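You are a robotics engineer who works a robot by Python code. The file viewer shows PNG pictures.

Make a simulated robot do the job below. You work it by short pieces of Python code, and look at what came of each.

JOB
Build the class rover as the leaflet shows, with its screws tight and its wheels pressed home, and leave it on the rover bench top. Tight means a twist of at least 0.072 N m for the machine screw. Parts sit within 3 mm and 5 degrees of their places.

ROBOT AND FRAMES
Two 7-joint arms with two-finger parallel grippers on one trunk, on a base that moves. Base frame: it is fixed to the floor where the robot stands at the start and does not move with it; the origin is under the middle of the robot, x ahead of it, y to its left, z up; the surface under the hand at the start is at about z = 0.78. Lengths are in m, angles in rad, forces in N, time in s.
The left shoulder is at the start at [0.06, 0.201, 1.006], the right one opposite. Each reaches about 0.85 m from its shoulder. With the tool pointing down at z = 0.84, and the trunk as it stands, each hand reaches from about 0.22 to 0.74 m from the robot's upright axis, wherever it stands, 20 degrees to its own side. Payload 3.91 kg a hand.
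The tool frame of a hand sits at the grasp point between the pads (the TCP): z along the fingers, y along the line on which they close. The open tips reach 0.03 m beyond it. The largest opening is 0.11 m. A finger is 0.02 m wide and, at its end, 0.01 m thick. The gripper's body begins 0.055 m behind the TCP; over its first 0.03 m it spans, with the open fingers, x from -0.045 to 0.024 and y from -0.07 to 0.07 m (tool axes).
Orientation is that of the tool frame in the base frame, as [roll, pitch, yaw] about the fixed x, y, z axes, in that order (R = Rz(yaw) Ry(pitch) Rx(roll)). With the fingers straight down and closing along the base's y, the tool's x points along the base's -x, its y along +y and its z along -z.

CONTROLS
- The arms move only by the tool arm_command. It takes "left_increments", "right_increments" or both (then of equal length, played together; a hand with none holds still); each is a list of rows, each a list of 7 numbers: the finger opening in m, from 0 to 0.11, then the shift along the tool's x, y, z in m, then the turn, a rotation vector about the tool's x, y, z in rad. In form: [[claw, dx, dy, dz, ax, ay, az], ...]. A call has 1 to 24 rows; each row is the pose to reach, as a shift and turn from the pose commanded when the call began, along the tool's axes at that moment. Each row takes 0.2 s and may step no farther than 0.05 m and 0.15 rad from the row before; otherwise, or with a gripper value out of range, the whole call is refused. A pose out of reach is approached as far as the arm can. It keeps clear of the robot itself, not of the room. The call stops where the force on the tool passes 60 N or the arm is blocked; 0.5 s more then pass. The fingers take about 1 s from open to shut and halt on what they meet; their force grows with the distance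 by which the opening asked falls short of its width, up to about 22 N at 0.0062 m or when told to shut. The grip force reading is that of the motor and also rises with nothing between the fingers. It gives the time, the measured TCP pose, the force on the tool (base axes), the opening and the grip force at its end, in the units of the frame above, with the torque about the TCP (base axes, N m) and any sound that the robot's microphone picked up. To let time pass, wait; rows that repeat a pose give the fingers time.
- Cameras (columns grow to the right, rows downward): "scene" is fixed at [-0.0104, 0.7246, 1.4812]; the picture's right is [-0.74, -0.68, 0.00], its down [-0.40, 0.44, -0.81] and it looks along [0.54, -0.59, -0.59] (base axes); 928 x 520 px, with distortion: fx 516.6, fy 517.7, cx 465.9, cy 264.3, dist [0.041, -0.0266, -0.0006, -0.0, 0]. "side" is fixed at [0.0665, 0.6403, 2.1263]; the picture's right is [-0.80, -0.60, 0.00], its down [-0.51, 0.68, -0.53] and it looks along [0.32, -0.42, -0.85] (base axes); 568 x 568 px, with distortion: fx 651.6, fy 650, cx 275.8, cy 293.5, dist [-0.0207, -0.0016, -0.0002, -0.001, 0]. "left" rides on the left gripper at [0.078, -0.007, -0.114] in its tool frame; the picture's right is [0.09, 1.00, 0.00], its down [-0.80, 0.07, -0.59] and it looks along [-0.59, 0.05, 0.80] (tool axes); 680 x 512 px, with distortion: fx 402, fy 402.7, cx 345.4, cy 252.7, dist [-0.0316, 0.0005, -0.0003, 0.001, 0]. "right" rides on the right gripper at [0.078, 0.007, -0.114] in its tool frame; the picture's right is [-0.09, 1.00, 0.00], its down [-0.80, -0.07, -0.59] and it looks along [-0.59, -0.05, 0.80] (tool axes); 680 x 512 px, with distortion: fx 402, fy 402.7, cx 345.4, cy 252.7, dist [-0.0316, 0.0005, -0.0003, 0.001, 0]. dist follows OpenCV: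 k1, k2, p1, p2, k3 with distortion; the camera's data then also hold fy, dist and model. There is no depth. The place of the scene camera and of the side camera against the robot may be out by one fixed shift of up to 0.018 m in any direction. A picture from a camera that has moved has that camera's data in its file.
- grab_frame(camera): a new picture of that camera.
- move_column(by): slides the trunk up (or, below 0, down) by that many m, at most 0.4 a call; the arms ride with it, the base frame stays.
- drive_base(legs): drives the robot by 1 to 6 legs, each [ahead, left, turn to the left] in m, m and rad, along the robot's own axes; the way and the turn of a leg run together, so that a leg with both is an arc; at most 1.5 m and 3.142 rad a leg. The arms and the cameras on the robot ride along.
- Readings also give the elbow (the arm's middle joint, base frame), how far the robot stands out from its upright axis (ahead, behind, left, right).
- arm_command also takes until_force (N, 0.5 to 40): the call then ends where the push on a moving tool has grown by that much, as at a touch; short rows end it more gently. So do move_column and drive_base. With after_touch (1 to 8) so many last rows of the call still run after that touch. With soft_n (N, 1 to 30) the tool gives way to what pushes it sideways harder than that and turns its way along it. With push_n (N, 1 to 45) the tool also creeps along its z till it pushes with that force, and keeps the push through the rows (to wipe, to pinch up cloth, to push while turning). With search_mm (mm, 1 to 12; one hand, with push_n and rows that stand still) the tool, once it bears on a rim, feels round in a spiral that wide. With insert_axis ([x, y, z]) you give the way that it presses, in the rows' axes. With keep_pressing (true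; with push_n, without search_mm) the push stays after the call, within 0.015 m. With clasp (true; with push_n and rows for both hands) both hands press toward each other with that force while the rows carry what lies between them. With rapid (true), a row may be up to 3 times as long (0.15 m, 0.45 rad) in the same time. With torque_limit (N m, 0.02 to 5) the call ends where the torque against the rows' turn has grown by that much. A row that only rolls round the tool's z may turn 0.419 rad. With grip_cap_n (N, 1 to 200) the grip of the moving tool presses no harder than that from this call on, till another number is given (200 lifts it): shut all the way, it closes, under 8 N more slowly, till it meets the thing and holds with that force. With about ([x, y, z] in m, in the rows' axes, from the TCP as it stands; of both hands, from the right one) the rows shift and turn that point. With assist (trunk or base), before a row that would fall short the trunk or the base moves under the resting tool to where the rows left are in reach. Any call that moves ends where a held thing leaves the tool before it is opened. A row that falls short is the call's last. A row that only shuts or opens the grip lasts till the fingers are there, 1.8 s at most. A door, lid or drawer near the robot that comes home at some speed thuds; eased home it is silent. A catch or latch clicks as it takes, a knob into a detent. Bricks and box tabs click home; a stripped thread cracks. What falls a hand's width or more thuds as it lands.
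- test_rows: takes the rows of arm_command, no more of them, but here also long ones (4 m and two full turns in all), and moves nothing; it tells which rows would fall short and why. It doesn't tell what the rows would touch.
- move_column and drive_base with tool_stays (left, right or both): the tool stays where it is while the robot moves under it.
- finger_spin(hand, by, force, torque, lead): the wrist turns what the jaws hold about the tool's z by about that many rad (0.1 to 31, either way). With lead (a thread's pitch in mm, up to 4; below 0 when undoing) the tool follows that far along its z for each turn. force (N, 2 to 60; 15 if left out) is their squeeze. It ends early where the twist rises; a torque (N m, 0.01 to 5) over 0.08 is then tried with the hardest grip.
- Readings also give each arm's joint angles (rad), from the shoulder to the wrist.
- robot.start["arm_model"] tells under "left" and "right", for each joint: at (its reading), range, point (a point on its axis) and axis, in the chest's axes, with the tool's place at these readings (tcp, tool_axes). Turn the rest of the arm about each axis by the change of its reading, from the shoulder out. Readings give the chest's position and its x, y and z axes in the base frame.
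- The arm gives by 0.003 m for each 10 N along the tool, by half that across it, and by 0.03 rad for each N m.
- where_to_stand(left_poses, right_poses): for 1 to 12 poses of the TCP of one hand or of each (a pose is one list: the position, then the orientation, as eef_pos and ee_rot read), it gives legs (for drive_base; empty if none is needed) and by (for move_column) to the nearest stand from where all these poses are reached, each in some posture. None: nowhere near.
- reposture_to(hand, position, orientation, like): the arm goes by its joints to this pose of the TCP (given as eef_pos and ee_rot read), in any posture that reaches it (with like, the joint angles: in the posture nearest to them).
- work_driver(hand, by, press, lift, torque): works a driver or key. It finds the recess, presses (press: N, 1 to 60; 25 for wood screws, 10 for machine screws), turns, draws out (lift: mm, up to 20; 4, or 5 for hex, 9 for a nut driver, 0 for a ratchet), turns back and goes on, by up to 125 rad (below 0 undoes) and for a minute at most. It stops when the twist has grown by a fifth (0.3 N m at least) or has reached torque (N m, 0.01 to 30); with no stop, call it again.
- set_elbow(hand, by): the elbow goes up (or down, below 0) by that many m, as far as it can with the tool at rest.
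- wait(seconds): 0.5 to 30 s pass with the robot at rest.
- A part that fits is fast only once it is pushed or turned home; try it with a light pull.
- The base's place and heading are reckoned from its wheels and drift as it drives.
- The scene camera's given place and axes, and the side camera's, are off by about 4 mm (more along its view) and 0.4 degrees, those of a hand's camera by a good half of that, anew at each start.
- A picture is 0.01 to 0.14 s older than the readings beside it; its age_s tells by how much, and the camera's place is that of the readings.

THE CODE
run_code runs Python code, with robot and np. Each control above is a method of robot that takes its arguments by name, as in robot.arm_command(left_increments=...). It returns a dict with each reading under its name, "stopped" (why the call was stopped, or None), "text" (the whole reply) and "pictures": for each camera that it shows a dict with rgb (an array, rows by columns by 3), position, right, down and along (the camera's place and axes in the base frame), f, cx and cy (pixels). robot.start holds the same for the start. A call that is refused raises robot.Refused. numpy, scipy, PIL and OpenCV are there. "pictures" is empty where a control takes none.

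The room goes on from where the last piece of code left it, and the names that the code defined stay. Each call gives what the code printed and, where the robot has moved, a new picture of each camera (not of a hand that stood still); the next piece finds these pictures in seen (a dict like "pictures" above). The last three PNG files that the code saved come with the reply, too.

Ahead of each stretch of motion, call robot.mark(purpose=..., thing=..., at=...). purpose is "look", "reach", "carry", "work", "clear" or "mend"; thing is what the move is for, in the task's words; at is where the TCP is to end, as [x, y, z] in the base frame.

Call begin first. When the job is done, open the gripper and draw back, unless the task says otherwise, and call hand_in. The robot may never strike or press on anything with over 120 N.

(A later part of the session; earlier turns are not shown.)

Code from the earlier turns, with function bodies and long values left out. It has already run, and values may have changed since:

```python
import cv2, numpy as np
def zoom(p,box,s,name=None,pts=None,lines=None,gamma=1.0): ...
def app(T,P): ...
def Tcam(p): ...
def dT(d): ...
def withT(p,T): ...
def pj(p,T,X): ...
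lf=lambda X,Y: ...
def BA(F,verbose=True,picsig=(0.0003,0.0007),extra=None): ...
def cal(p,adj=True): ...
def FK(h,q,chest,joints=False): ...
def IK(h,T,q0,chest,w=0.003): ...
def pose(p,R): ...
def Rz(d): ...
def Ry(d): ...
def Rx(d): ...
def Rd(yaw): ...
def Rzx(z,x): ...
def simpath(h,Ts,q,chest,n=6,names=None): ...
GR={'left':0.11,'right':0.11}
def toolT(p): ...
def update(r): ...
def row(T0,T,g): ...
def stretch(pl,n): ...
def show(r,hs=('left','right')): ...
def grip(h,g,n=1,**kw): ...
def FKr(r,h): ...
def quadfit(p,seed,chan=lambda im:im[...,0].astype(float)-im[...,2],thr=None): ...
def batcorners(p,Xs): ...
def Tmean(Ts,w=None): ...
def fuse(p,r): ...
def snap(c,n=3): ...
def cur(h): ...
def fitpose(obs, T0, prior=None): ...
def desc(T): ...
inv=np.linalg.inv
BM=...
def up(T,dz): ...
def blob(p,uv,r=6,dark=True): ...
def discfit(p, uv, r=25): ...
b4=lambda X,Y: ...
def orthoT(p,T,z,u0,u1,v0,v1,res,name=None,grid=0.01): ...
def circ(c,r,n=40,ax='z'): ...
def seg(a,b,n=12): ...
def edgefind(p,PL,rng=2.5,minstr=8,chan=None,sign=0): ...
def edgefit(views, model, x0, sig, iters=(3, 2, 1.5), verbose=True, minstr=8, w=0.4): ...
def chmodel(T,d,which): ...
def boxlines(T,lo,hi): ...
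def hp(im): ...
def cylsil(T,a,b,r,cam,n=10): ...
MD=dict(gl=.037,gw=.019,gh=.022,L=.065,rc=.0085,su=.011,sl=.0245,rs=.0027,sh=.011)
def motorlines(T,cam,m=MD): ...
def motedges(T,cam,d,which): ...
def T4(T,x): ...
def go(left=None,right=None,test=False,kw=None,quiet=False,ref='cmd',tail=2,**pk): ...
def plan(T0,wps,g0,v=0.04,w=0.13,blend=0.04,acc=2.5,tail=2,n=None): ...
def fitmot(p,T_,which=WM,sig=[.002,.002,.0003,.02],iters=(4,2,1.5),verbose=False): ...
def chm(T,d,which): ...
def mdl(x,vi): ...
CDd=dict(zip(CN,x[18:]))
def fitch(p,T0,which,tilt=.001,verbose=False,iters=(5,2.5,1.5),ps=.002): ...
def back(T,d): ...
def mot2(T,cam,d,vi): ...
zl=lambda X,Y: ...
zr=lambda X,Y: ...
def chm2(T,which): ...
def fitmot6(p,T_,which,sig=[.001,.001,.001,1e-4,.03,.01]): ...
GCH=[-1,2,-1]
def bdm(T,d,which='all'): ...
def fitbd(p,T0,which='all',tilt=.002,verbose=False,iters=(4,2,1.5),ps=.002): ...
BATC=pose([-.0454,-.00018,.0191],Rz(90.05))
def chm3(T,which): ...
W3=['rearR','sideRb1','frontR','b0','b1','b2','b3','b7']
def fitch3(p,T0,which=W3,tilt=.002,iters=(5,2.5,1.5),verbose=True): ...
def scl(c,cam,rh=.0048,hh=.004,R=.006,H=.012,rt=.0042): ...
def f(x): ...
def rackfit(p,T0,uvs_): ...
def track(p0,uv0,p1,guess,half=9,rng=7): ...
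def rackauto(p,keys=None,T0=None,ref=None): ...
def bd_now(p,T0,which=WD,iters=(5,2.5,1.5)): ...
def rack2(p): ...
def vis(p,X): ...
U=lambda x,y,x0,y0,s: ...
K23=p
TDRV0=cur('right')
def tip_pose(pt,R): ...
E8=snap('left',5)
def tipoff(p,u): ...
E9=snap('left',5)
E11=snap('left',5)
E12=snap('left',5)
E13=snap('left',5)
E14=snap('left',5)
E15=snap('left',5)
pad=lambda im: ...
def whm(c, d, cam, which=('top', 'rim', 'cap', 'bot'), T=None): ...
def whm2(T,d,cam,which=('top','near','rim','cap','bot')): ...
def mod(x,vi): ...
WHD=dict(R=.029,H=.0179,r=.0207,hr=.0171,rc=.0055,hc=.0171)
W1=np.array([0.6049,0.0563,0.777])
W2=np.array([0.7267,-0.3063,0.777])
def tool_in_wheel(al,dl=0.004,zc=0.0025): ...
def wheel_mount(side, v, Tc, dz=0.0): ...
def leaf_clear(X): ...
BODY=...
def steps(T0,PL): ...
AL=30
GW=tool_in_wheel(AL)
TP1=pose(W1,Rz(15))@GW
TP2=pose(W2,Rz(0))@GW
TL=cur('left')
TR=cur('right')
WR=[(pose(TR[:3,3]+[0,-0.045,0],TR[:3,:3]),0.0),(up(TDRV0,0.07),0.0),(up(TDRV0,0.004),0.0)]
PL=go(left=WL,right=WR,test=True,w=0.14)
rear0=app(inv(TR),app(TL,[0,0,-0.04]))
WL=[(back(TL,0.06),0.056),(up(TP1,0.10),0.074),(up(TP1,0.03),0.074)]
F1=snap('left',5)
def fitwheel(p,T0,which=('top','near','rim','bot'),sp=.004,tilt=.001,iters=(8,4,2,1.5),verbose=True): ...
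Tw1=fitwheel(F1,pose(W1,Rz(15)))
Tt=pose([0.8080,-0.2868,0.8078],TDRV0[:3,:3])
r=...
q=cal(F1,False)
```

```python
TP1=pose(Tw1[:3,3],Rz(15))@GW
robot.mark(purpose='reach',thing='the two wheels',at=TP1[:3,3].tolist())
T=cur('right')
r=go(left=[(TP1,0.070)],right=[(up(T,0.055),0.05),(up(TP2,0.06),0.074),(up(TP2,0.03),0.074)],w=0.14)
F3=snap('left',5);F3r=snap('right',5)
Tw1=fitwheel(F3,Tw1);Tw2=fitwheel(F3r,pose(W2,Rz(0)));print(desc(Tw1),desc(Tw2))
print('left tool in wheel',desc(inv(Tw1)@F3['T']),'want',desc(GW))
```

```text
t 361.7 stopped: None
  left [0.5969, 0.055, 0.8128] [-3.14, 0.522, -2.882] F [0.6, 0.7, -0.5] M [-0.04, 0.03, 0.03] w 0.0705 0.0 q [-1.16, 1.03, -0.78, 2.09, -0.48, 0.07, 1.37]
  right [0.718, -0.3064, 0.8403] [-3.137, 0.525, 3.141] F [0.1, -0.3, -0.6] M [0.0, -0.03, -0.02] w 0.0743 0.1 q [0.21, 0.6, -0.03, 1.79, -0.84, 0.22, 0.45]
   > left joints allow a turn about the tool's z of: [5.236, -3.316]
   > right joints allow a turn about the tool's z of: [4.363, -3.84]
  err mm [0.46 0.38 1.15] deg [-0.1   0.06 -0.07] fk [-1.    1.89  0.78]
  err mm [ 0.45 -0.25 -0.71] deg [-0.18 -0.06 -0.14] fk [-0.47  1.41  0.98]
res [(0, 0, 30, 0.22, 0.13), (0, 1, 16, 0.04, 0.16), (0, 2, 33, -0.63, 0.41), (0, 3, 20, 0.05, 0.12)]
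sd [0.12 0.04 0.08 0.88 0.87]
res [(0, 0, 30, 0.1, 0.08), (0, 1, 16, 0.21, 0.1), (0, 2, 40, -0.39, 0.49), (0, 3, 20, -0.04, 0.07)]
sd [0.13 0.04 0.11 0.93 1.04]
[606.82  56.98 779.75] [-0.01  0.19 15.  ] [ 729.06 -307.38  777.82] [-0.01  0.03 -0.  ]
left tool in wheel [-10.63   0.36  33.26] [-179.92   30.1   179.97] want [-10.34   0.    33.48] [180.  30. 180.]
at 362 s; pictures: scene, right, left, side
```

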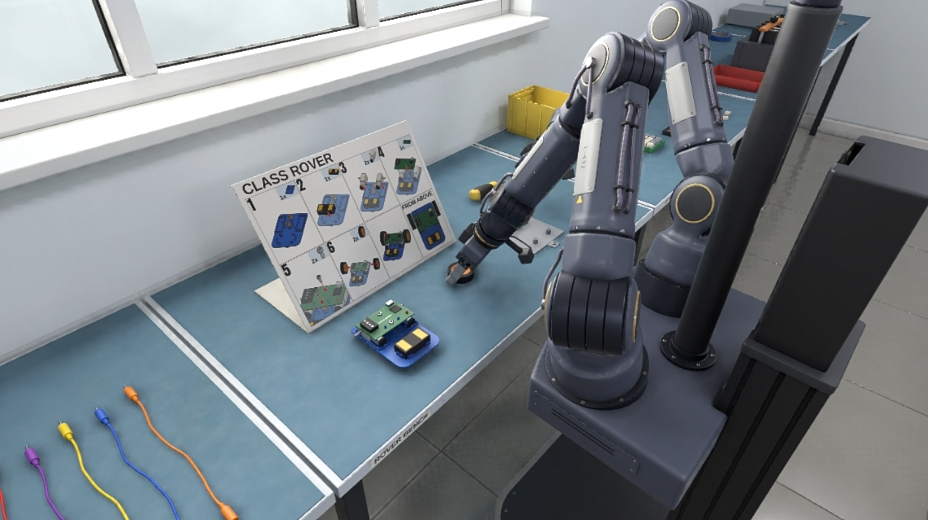

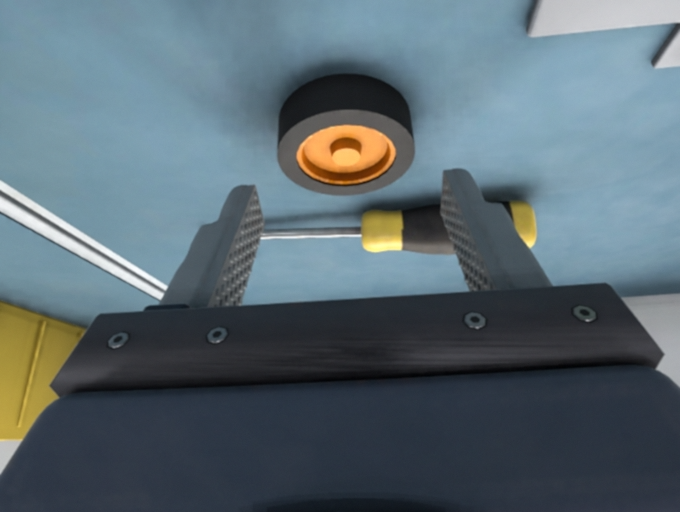

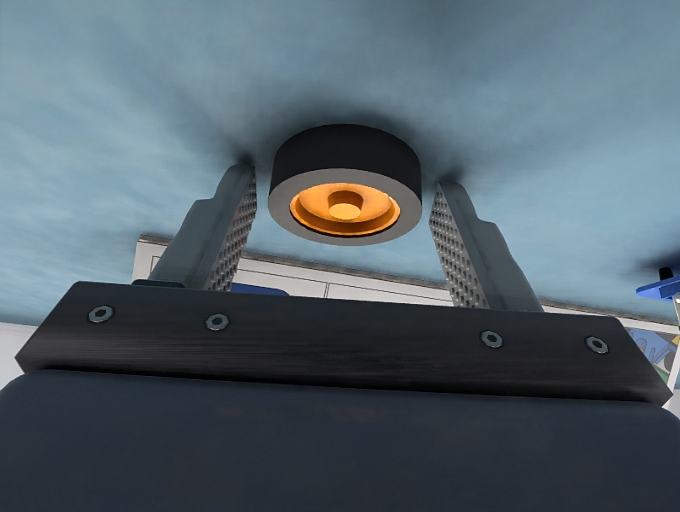

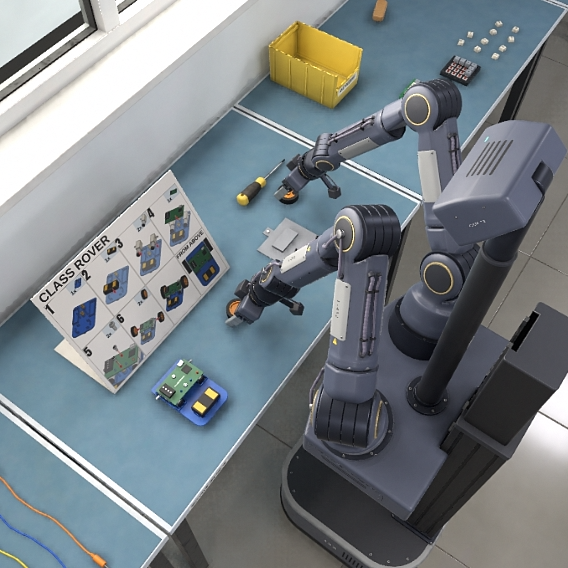

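```python
TP2=pose(Tw2[:3,3],Rz(0))@GW
robot.mark(purpose='reach',thing='the two wheels',at=TP2[:3,3].tolist())
T=cur('right')
PL=plan(T,[(TP2,0.070)],GR['right'],v=0.02,tail=1.5)
r=update(robot.arm_command(right_increments=[row(T,*x) for x in PL],left_increments=[[0,0,0,0,0,0,0]]*len(PL)));GR['left']=0.0;GR['right']=0.070
show(r)
F4=snap('left',5);F4r=snap('right',5)
Tw1=fitwheel(F4,Tw1);Tw2=fitwheel(F4r,Tw2);print(desc(Tw1),desc(Tw2))
print('left',desc(inv(Tw1)@F4['T']),'right',desc(inv(Tw2)@F4r['T']),'want',desc(GW))
```

```text
t 363.2 stopped: None
  left [0.5963, 0.0547, 0.8122] [3.14, 0.522, -2.876] F [1.0, 1.3, 3.0] M [-0.02, -0.03, 0.04] w 0.0569 22.1 q [-1.16, 1.03, -0.78, 2.09, -0.48, 0.08, 1.37]
  right [0.7186, -0.3064, 0.8113] [3.141, 0.522, 3.141] F [-0.7, 0.4, 0.0] M [0.0, 0.0, 0.02] w 0.0704 0.1 q [0.18, 0.68, -0.11, 1.78, -0.86, 0.14, 0.49]
   > left joints allow a turn about the tool's z of: [5.236, -3.316]
   > right joints allow a turn about the tool's z of: [4.363, -3.84]
res [(0, 0, 28, 0.21, 0.26), (0, 1, 16, 0.07, 0.14), (0, 2, 36, -0.68, 0.45), (0, 3, 20, 0.07, 0.12)]
sd [0.14 0.04 0.09 1.14 0.91]
res [(0, 0, 30, 0.2, 0.25), (0, 1, 16, 0.17, 0.1), (0, 2, 35, -0.41, 0.43), (0, 3, 20, -0.05, 0.09)]
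sd [0.13 0.04 0.08 0.89 0.87]
[606.22  57.34 778.27] [ 0.03  0.2  15.  ] [ 729.75 -306.25  778.04] [-0.    0.04 -0.  ]
left [-10.35  -0.03  33.75] [ 179.99   30.11 -179.82] right [-10.68  -0.07  33.21] [179.98  29.98 179.97] want [-10.34   0.    33.48] [180.  30. 180.]
at 363 s; pictures: scene, right, left, side
```

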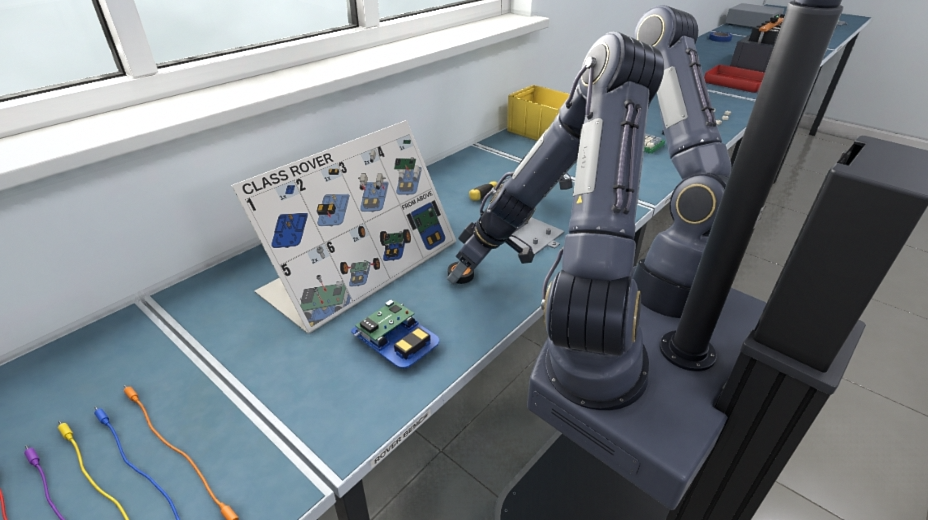

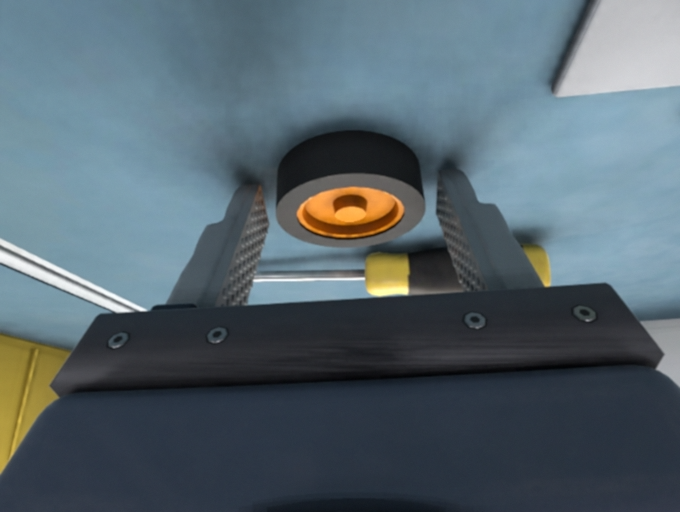

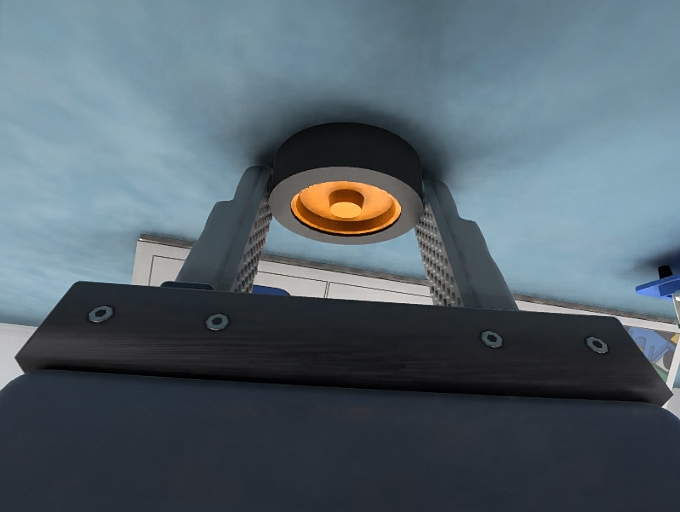

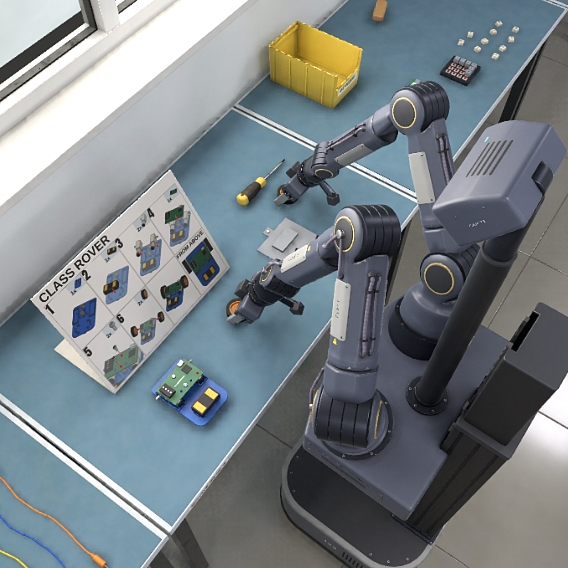

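```python
r=grip('right',0.0)
F5=snap('left',5);F5r=snap('right',5)
Tw1=fitwheel(F5,Tw1);Tw2=fitwheel(F5r,Tw2)
GWL=inv(Tw1)@F5['T'];GWR=inv(Tw2)@F5r['T'];print(desc(GWL),desc(GWR))
TCH=pose([0.5525,0.2898,0.7950],Rz(1.8))
TL=F5['T'];TR=F5r['T']
PLm=wheel_mount(1,0.092,TCH,0.005)@GWL;PRm=wheel_mount(-1,0.092,TCH,0.005)@GWR
WL=[(up(TL,0.07),0.0),(up(PLm,0.085),0.0),(PLm,0.0)]
WR=[(up(TR,0.06),0.0),(up(PRm,0.06),0.0),(PRm,0.0)]
PL=go(left=WL,right=WR,test=True,v=0.044,w=0.14)
RIM=np.vstack([circ([0,0,z],0.029,16) for z in(0,.018)])
for (a,_),(b,_) in zip(PL['left'],PL['right']):
    Xa=np.vstack([app(a,BODY[:12]),app(a@inv(GWL),RIM)]);Xb=np.vstack([app(b,BODY[:12]),app(b@inv(GWR),RIM)])
    print(np.round(a[:3,3],3),np.round(b[:3,3],3),'leaf',round(float(leaf_clear(Xa).min()),3),round(float(leaf_clear(Xb).min()),3),'low',round(Xa[:,2].min(),3),round(Xb[:,2].min(),3),'gap',round(np.linalg.norm(Xa[:,None]-Xb[None],axis=2).min(),3))
```

```text
t 364.4 stopped: None
  right [0.7183, -0.3062, 0.8115] [3.14, 0.52, 3.14] F [-0.2, -0.1, 0.1] M [0.01, 0.0, -0.01] w 0.0572 21.6 q [0.18, 0.67, -0.1, 1.78, -0.86, 0.14, 0.48]
   > right joints allow a turn about the tool's z of: [4.363, -3.84]
res [(0, 0, 28, 0.21, 0.25), (0, 1, 16, 0.07, 0.12), (0, 2, 35, -0.65, 0.44), (0, 3, 20, 0.06, 0.12)]
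sd [0.13 0.04 0.09 1.   0.89]
res [(0, 0, 28, 0.23, 0.34), (0, 1, 16, 0.07, 0.12), (0, 2, 35, -0.5, 0.47), (0, 3, 20, 0.02, 0.1)]
sd [0.14 0.04 0.09 0.93 1.09]
[-10.34  -0.03  33.75] [-179.98   30.11 -179.8 ] [-10.44   0.04  33.31] [179.88  29.86 179.82]
22 every row is in reach
[0.596 0.054 0.821] [ 0.718 -0.307  0.821] leaf 0.053 1.0 low 0.787 0.787 gap 0.225
[0.596 0.054 0.846] [ 0.718 -0.307  0.846] leaf 0.065 1.0 low 0.812 0.812 gap 0.225
[0.596 0.062 0.875] [ 0.714 -0.293  0.868] leaf 0.079 1.0 low 0.84 0.833 gap 0.222
[0.596 0.082 0.884] [ 0.708 -0.265  0.873] leaf 0.085 1.0 low 0.846 0.834 gap 0.219
[0.596 0.107 0.886] [ 0.7   -0.234  0.873] leaf 0.087 1.0 low 0.844 0.832 gap 0.218
[0.596 0.132 0.887] [ 0.692 -0.203  0.874] leaf 0.089 1.0 low 0.842 0.829 gap 0.217
[0.596 0.158 0.889] [ 0.685 -0.172  0.875] leaf 0.091 1.0 low 0.842 0.828 gap 0.219
[0.595 0.183 0.891] [ 0.677 -0.141  0.875] leaf 0.094 1.0 low 0.841 0.827 gap 0.223
[0.595 0.208 0.892] [ 0.67  -0.11   0.876] leaf 0.096 1.0 low 0.842 0.826 gap 0.226
[0.595 0.233 0.894] [ 0.662 -0.08   0.876] leaf 0.099 0.061 low 0.843 0.826 gap 0.229
[0.595 0.258 0.896] [ 0.654 -0.049  0.877] leaf 0.095 0.042 low 0.844 0.826 gap 0.232
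[0.595 0.283 0.897] [ 0.647 -0.018  0.878] leaf 0.091 0.036 low 0.847 0.827 gap 0.224
[0.595 0.308 0.899] [0.639 0.013 0.878] leaf 0.087 0.037 low 0.85 0.829 gap 0.218
[0.594 0.333 0.901] [0.632 0.044 0.879] leaf 0.084 0.04 low 0.853 0.831 gap 0.213
[0.594 0.358 0.902] [0.624 0.075 0.879] leaf 0.082 0.043 low 0.857 0.834 gap 0.208
[0.594 0.383 0.904] [0.616 0.106 0.88 ] leaf 0.111 0.047 low 0.861 0.836 gap 0.205
[0.594 0.406 0.901] [0.609 0.137 0.881] leaf 0.109 0.053 low 0.861 0.839 gap 0.199
[0.594 0.416 0.877] [0.603 0.16  0.869] leaf 0.098 0.052 low 0.838 0.83 gap 0.189
[0.594 0.417 0.845] [0.602 0.166 0.845] leaf 0.082 0.041 low 0.806 0.806 gap 0.184
[0.594 0.417 0.828] [0.602 0.166 0.828] leaf 0.074 0.033 low 0.789 0.789 gap 0.184
[0.594 0.417 0.822] [0.602 0.166 0.822] leaf 0.071 0.03 low 0.783 0.783 gap 0.184
[0.594 0.417 0.821] [0.602 0.166 0.821] leaf 0.071 0.03 low 0.782 0.782 gap 0.184
at 364 s; pictures: scene, right, side
```

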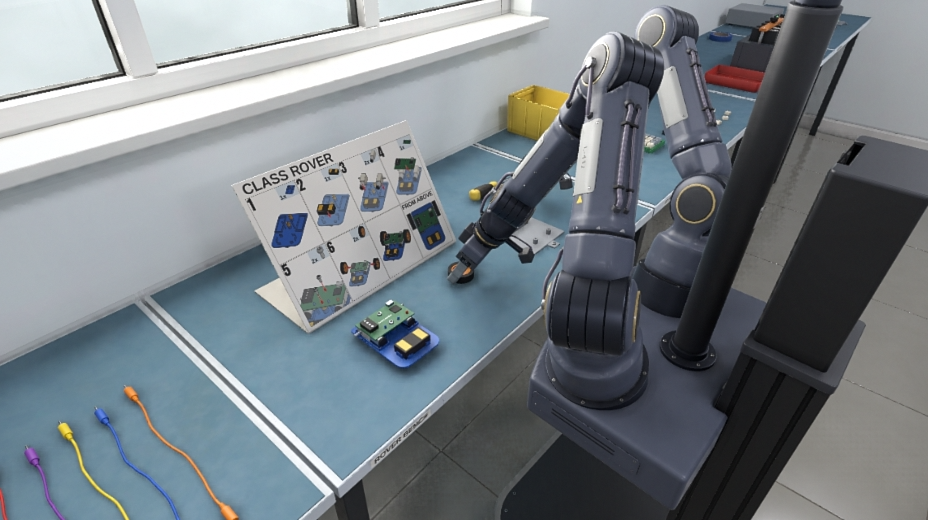

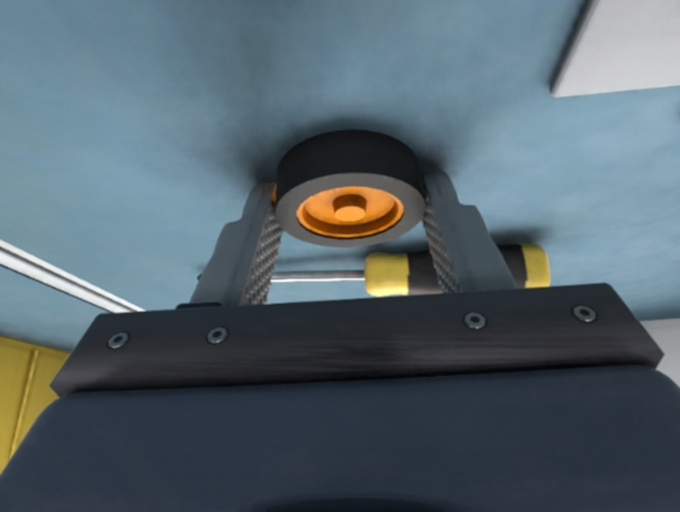

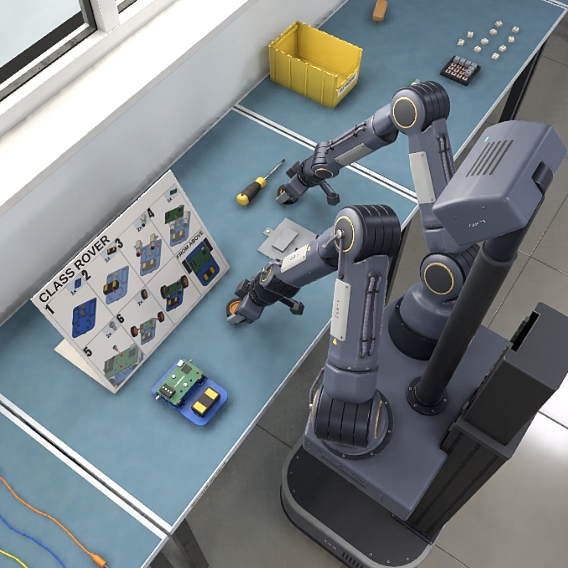

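```python
WL=[(up(TL,0.09),0.0),(up(PLm,0.10),0.0),(PLm,0.0)]
WR=[(up(TR,0.075),0.0),(up(PRm,0.075),0.0),(PRm,0.0)]
print(len(plan(TL,WL,0,v=0.044,w=0.14,tail=1.5)),len(plan(TR,WR,0,v=0.044,w=0.14,tail=1.5)))
robot.mark(purpose='carry',thing='the two wheels to the motor shafts',at=PLm[:3,3].tolist())
r=go(left=WL,right=WR,v=0.044,w=0.14)
F6=snap('left',6);F6r=snap('right',6)
```

```text
23 23
t 370.0 stopped: None
  left [0.596, 0.4182, 0.821] [3.135, -1.045, -1.537] F [-1.2, -0.1, -0.6] M [-0.01, 0.02, 0.01] w 0.0569 21.6 q [0.62, 0.94, -0.39, 1.15, 0.72, 1.7, 0.52]
  right [0.6006, 0.1657, 0.8199] [3.141, -1.045, 1.608] F [-0.5, -0.4, 0.7] M [-0.02, -0.03, 0.01] w 0.0572 21.8 q [0.08, 1.24, 0.62, 1.67, 0.44, 0.26, 1.25]
   > left joints allow a turn about the tool's z of: [4.538, -2.618]
   > right joints allow a turn about the tool's z of: [2.269, -5.585]
  err mm [1.72 1.01 0.4 ] deg [-0.03  0.01 -0.16] fk [0.64 1.36 1.01]
  err mm [-0.9   0.06 -0.73] deg [-0.24 -0.11  0.41] fk [-2.66 -0.45 -1.49]
at 370 s; pictures: scene, right, left, side
```

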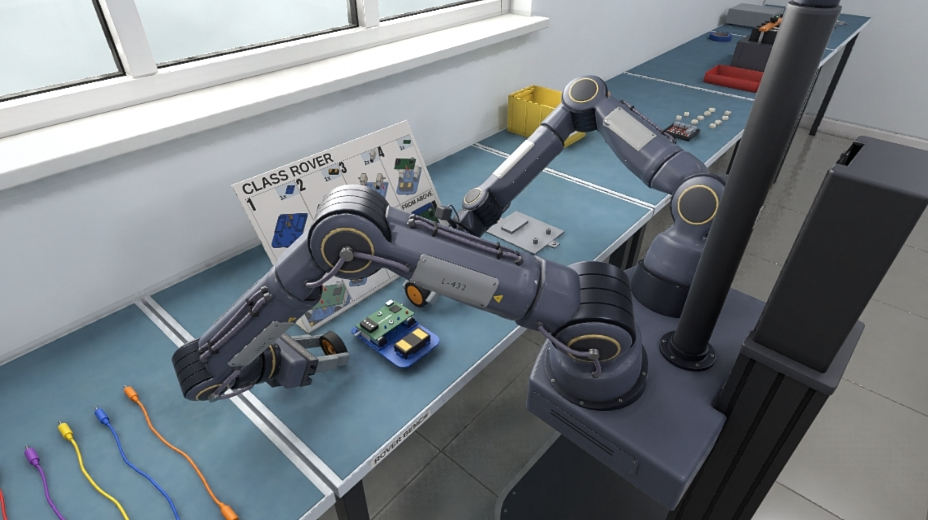

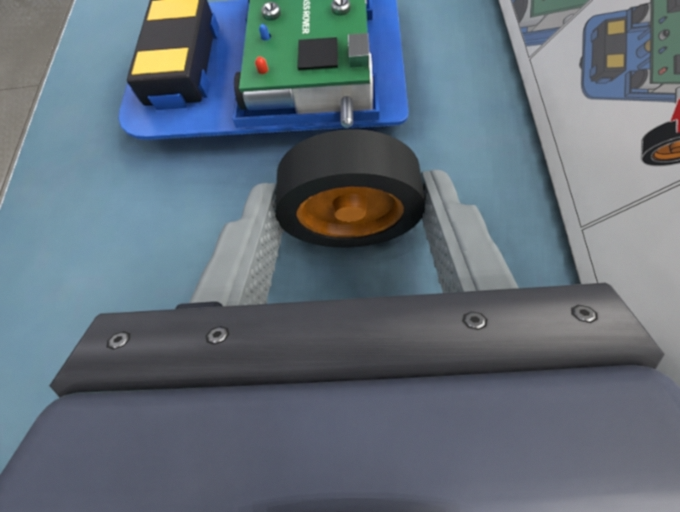

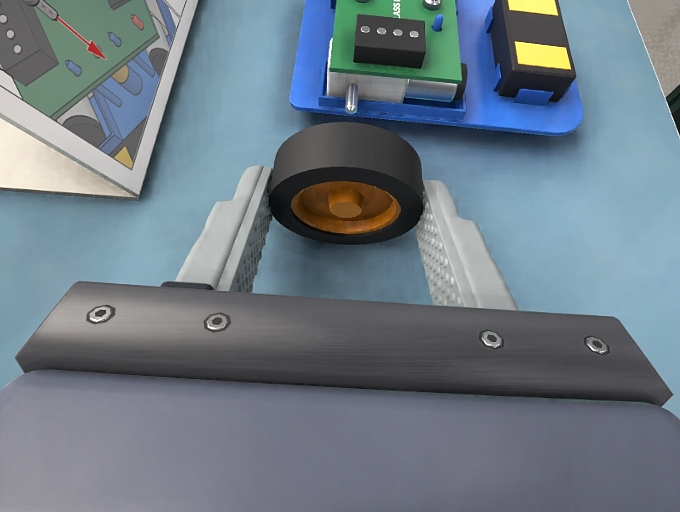

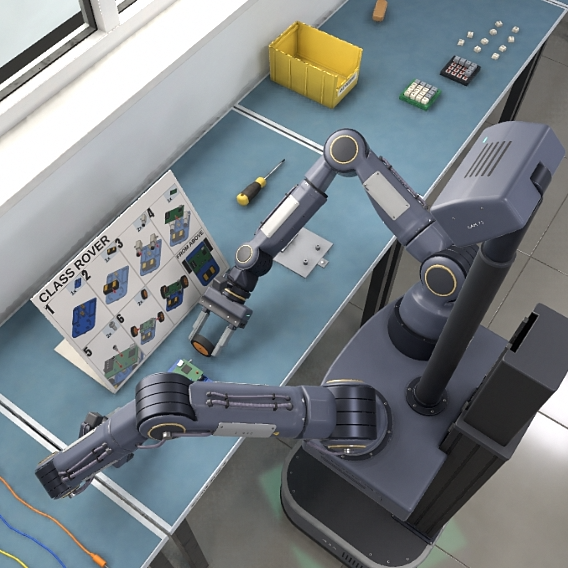

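```python
print(W3)
zoom(F6,(280,0,600,150),4,'a.png',gamma=.8);zoom(F6r,(110,0,430,150),4,'b.png',gamma=.8)
sc=snap('scene',6);zoom(sc,(310,270,450,380),7,'c.png')
```

```text
['rearR', 'sideRb1', 'frontR', 'b0', 'b1', 'b2', 'b3', 'b7']
at 370 s; pictures: a.png, b.png, c.png
```

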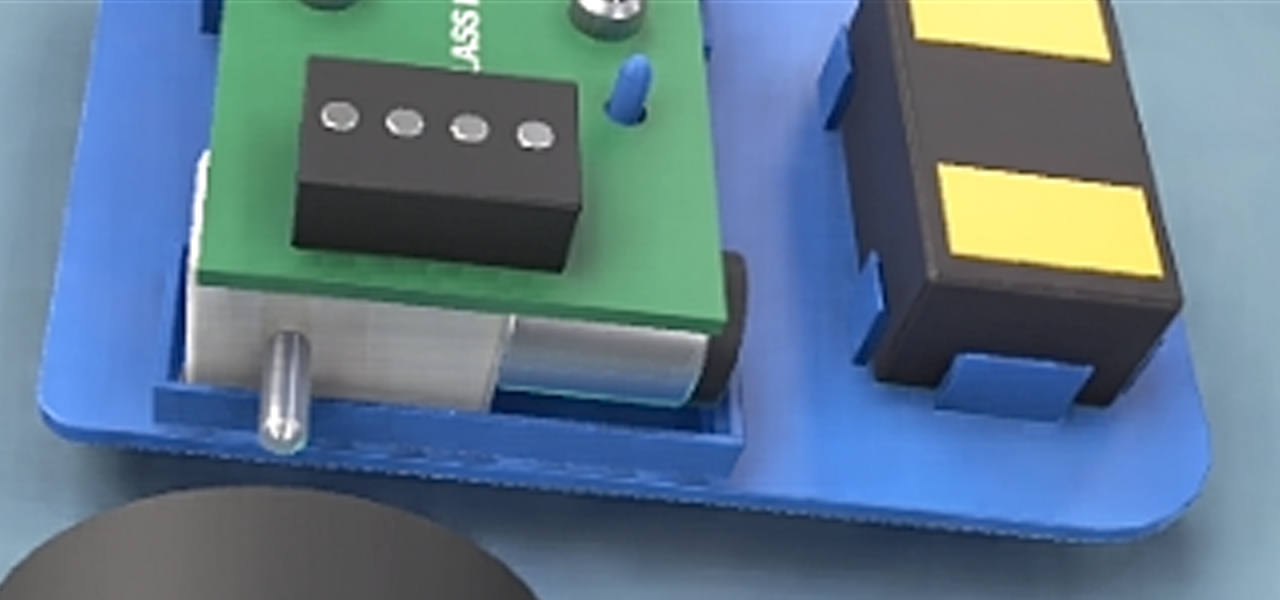

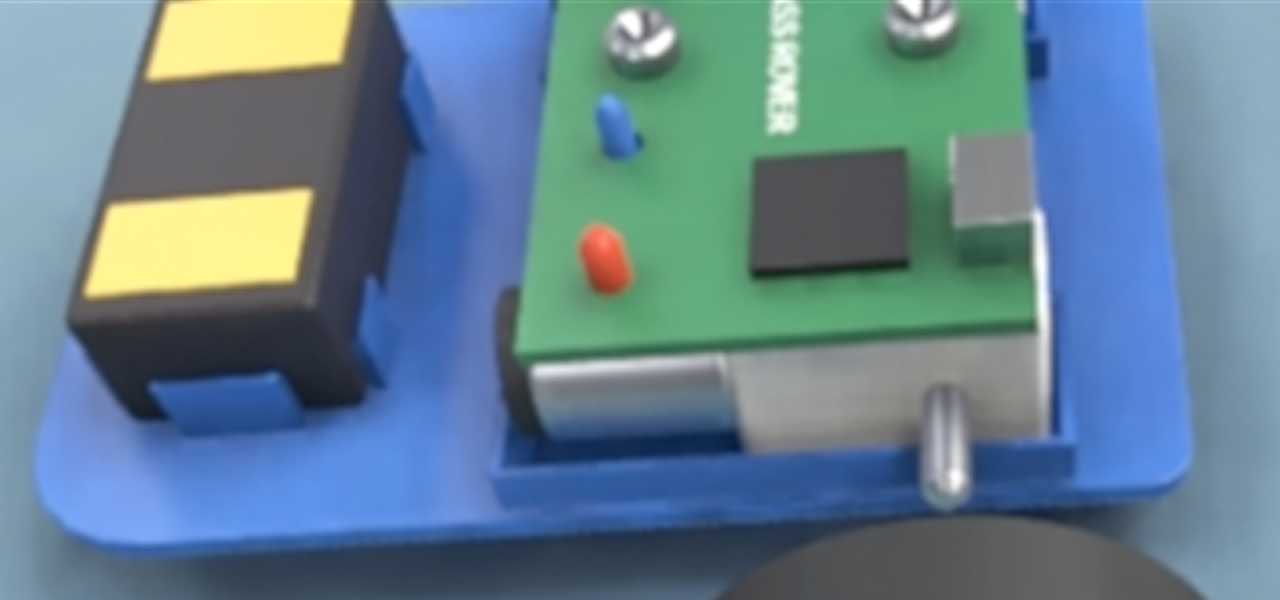

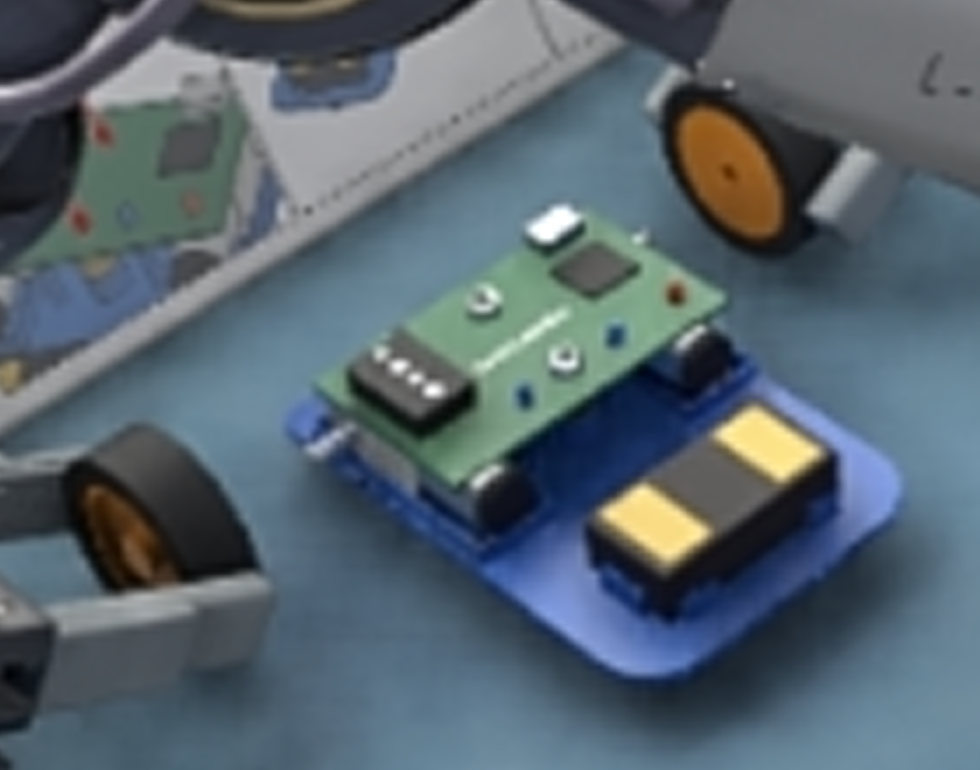

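```python
print(CDd,desc(BATC),BM,MD,GCH)
def rovm(T,cam,view,S):
    # T: chassis frame.  S: dict of shape values
    L=CDd['L'];W=CDd['W'];Tb=T@pose([S['bu'],S['bv'],S['bz']],Rz(S['by']));Tt=T@BATC@pose([S['tu'],S['tv'],S['tz']],np.eye(3));a,b=.029,.048
    g=lambda P:(app(Tb,P),GCH,0)
    M={'bL':g(seg([-a+.003,b,0],[a-.003,b,0],16)),'bR':g(seg([-a+.003,-b,0],[a-.003,-b,0],16)),
       'bfL':g(seg([-a,.002,0],[-a,b-.003,0],14)),'bfR':g(seg([-a,-.002,0],[-a,-b+.003,0],14)),
       'brL':g(seg([a,.002,0],[a,b-.003,0],14)),'brR':g(np.vstack([seg([a,-.021,0],[a,.01,0],10)])),
       'prL':app(T,seg([L,0,0],[L,.040,0],14)),'prR':app(T,seg([L,0.01,0],[L,-.040,0],14)),
       'psL':app(T,seg([-.055,W,-S['pt']],[.005,W,-S['pt']],22)),'psR':app(T,seg([-.055,-W,-S['pt']],[.005,-W,-S['pt']],22))}
    for i,(p_,q_) in enumerate([(0,1),(1,2),(2,3),(3,0),(4,5),(5,6),(6,7),(7,4)]): M['b%d'%i]=(app(Tt,seg(BM[p_]*.85+BM[q_]*.15,BM[p_]*.15+BM[q_]*.85,8)),[.299,.587,.114],0)
    return [M[k] for k in view]
S0=dict(bu=.0279,bv=0,bz=.0238,by=0,tu=0,tv=0,tz=0,pt=.003)
VL=['bL','bfL','brL','prL','psL','b4','b5','b6','b7'];VR=['bR','bfR','brR','prR','psR','b0','b1','b2','b3']
un=lambda m:m[0] if isinstance(m,tuple) else m
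qL=cal(F6,False);qR=cal(F6r,False)
sh=[app(TCH,[.0453,s*.0597,.0108]) for s in(1,-1)]
zoom(qL,(280,0,600,150),4,'a.png',gamma=.8,lines=[un(m) for m in rovm(TCH,None,VL,S0)],pts=sh);zoom(qR,(110,0,430,150),4,'b.png',gamma=.8,lines=[un(m) for m in rovm(TCH,None,VR,S0)],pts=sh)
```

```text
{'L': np.float64(0.07499125020194788), 'W': np.float64(0.05041915119213394), 'uF': np.float64(0.01092479659131918), 'uR': np.float64(0.044945307769640556), 'hs': np.float64(0.021178502481508092), 'rs': np.float64(0.005654577965803514), 'pu0': np.float64(-0.008656476872610617), 'pu1': np.float64(0.0604), 'pv0': np.float64(0.02371982845741135), 'pv1': np.float64(0.0482), 'hw': np.float64(0.005), 'iu1': np.float64(0.05748933315128812), 'iv1': np.float64(0.04616290323265623)} [-45.4   -0.18  19.1 ] [ 0.    0.   90.05] [[-0.0272  0.0131  0.    ]
 [-0.012   0.0131  0.    ]
 [-0.012  -0.0131  0.    ]
 [-0.0272 -0.0131  0.    ]
 [ 0.012   0.0131  0.    ]
 [ 0.0272  0.0131  0.    ]
 [ 0.0272 -0.0131  0.    ]
 [ 0.012  -0.0131  0.    ]] {'gl': 0.037, 'gw': 0.019, 'gh': 0.022, 'L': 0.064, 'rc': 0.0085, 'su': 0.012, 'sl': 0.0245, 'rs': 0.0027, 'sh': 0.011} [-1, 2, -1]
at 370 s; pictures: a.png, b.png
```

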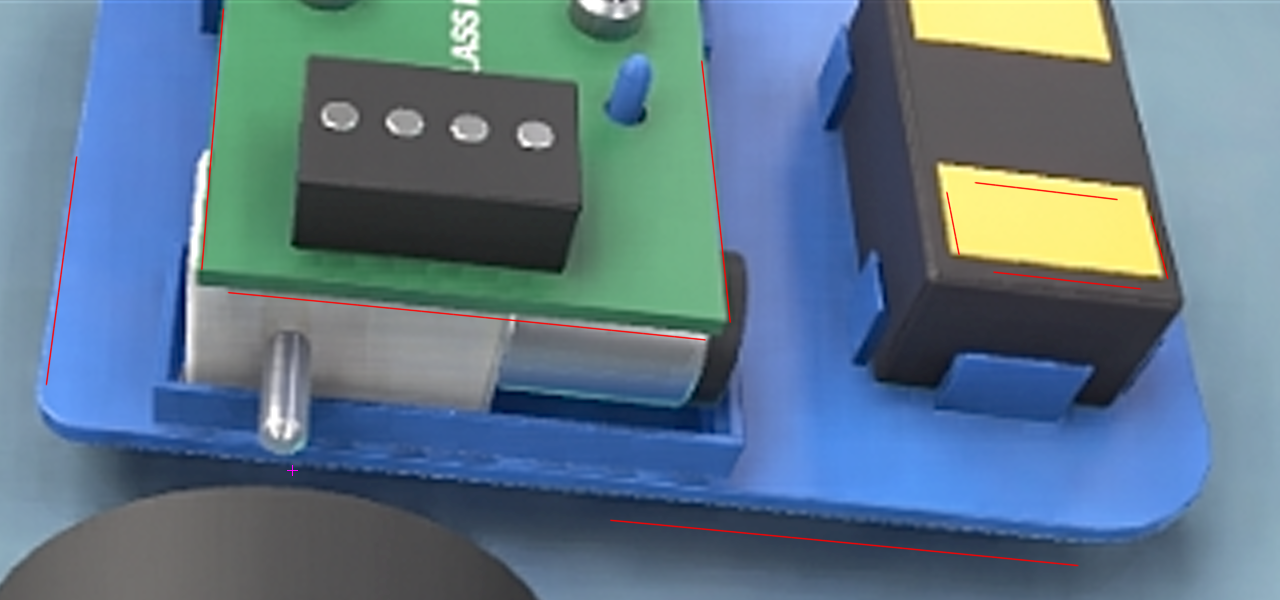

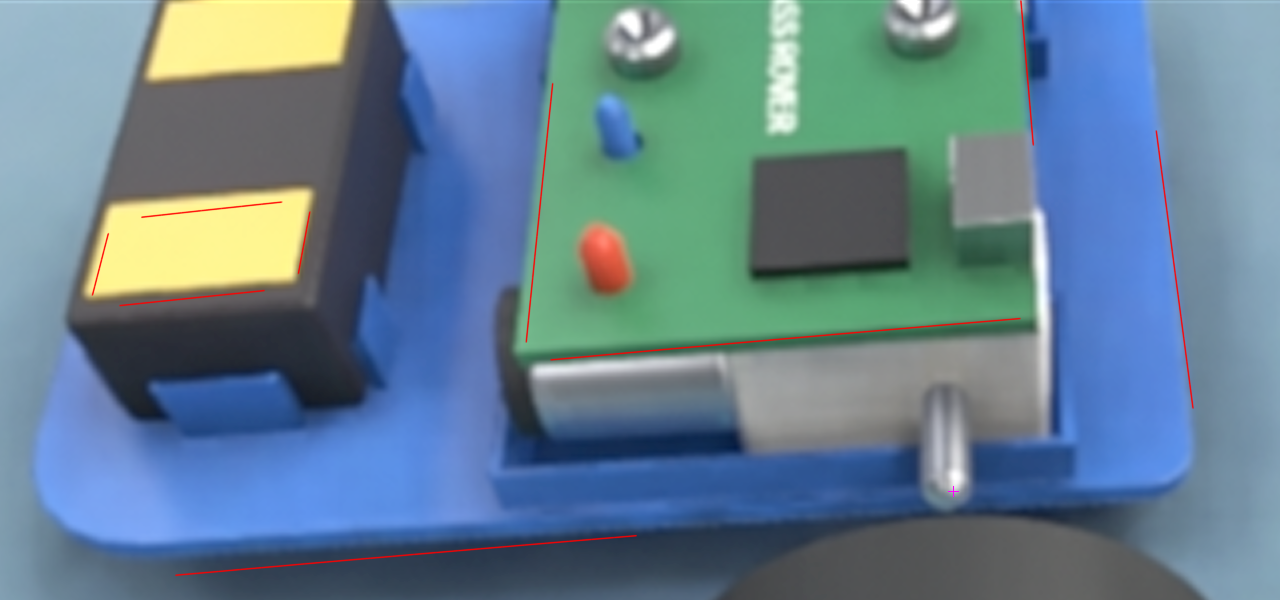

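```python
def sphsil(c,r,cam,dirv,n=9,ang=1.2):
    v=cam-c;D=np.linalg.norm(v);v/=D;e1=dirv-v*(dirv@v);e1/=np.linalg.norm(e1);e2=np.cross(v,e1);k=r/D;s=np.sqrt(1-k*k)
    return np.array([c+r*(k*v+s*(np.cos(t)*e1+np.sin(t)*e2)) for t in np.linspace(-ang,ang,n)])
def rovm(T,cam,view,S):
    L=S['L'];W=S['W'];Tb=T@pose([S['bu'],S['bv'],S['bz']],Rz(S['by']*1000));Tt=T@pose([S['tu'],S['tv'],S['tz']],Rz(90));a,b=.029,.048
    cb=app(inv(Tb),cam);cc=app(inv(T),cam);t=.0016;pt=S['pt']
    g=lambda P:(app(Tb,P),GCH,0)
    z=lambda c:-t if c else 0.
    zl,zr,zf,zb=z(cb[1]>b),z(cb[1]<-b),z(cb[0]<-a),z(cb[0]>a)
    pl,pr_,pf,pb=[-pt if c else 0. for c in(cc[1]>W,cc[1]<-W,cc[0]<-L,cc[0]>L)]
    M={'bL':lambda:g(seg([-a+.003,b,zl],[a-.003,b,zl],16)),'bR':lambda:g(seg([-a+.003,-b,zr],[a-.003,-b,zr],16)),
       'bfL':lambda:g(seg([-a,.002,zf],[-a,b-.003,zf],14)),'bfR':lambda:g(seg([-a,-.002,zf],[-a,-b+.003,zf],14)),
       'brL':lambda:g(seg([a,.002,zb],[a,b-.003,zb],14)),'brR':lambda:g(seg([a,-.018,zb],[a,.0,zb],8)),
       'prL':lambda:app(T,seg([L,0,pb],[L,.040,pb],14)),'prR':lambda:app(T,seg([L,0.0,pb],[L,-.040,pb],14)),
       'pf':lambda:app(T,seg([-L,-.03,pf],[-L,.03,pf],14)),
       'psL':lambda:app(T,seg([-.055,W,pl],[-.015,W,pl],16)),'psR':lambda:app(T,seg([-.055,-W,pr_],[-.015,-W,pr_],16))}
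    for i,(p_,q_) in enumerate([(0,1),(1,2),(2,3),(3,0),(4,5),(5,6),(6,7),(7,4)]): M['b%d'%i]=(lambda p_=p_,q_=q_:(app(Tt,seg(BM[p_]*.85+BM[q_]*.15,BM[p_]*.15+BM[q_]*.85,8)),[.299,.587,.114],0))
    out=[]
    for k in view:
        if k in('sL','sR'):
            s=1 if k=='sL' else -1;u,v,h=S[k+'u'],S[k+'v'],S[k+'z'];rs=S['rs']
            out+=cylsil(T,[u,s*(v-.008),h],[u,s*(v-rs),h],rs,cam,6)+[sphsil(app(T,[u,s*(v-rs),h]),rs,cam,T[:3,1]*s)]
        else: out.append(M[k]())
    return out
SK=dict(L=(.075,.0002),W=(.0504,.0005),bu=(.0279,.0005),bv=(0,.0005),bz=(.0233,.001),by=(0,.0005),tu=(-.0454,.0005),tv=(0,.0005),tz=(.0191,.001),pt=(.003,.001),rs=(.0027,.0002),
        sLu=(.0453,.001),sLv=(.0597,.001),sLz=(.0108,.0015),sRu=(.0453,.001),sRv=(.0597,.001),sRz=(.0108,.0015))
BA=['b%d'%i for i in range(8)]
VW=[(F6,['bL','bfL','brL','prL','psL','b4','b5','b6','b7','sL']),(F6r,['bR','bfR','brR','prR','psR','b0','b1','b2','b3','sR']),
    (K23,['bR','bfR','brR','prR','psR','b0','b1','b2','b3','sR']),(E9,['bL','bR','bfL','brL','prL','prR','psL','b4','b5','b6','b7','sL','sR']),
    (E13,['bR','bfL','bfR','brR','psL','b4','b5','b6','b7','sR']),(E14,['bL','bR','bfL','bfR','psL','psR','sL','sR']),(E15,['bL','bR','bfL','bfR','psL','psR','sL','sR']),
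    (E11,['bL','bfL','brL','prL','psL','psR','pf','sL']+BA),(E12,['bR','bfL','brL','prL','prR','psL','psR','pf','sR']+BA),(E8,['bR','bfL','bfR','brR','prL','prR','psL','psR','pf']+BA)]
QS=[cal(p,False) for p,_ in VW];nk=len(SK);keys=list(SK)
TC0=pose([0.5525,0.2898,0.7962],Rz(1.8));S1={k:v[0] for k,v in SK.items()}
# first each view's pose by the big features
xs=[]
for q,(p,view) in zip(QS,VW):
    v2=[k for k in view if k[0]=='b']
    xs.append(edgefit([q],lambda x,vi:rovm(TC0@dT(x),q['position'],v2,S1),np.zeros(6),[.003]*3+[.003,.003,.02],iters=(7,4,2),verbose=False));print(np.round(xs[-1]*1000,1))
TV=[TC0@dT(x) for x in xs]
for i,nm,box in((0,'a.png',(280,0,600,150)),(1,'b.png',(110,0,430,150))):
    zoom(QS[i],box,4,nm,gamma=.8,lines=[un(m) for m in rovm(TV[i],QS[i]['position'],VW[i][1],S1)])
```

```text
[ 0.3 -2.7 -0.9 -1.  -6.8  0.1]
[  0.2   0.1   0.3   1.3 -13.3 -14.3]
[ -0.4   1.1  -1.5  -2.8 -15.    1.4]
[-0.7 -1.  -0.9  0.2 -8.2  4.4]
[ -0.2  -0.6  -1.6  -1.9 -12.9   2.3]
[ 1.  -0.1 -0.8 -0.2  0.6 -0.1]
[ 1.  -0.3 -0.9  0.4  0.5 -1.4]
[-0.1 -1.4 -1.9 -1.6 -7.6  2.2]
[-0.3 -1.2 -2.1 -0.9 -2.8  1. ]
[ -1.2  -0.2  -2.   -2.6 -19.2   0.2]
at 370 s; pictures: a.png, b.png
```

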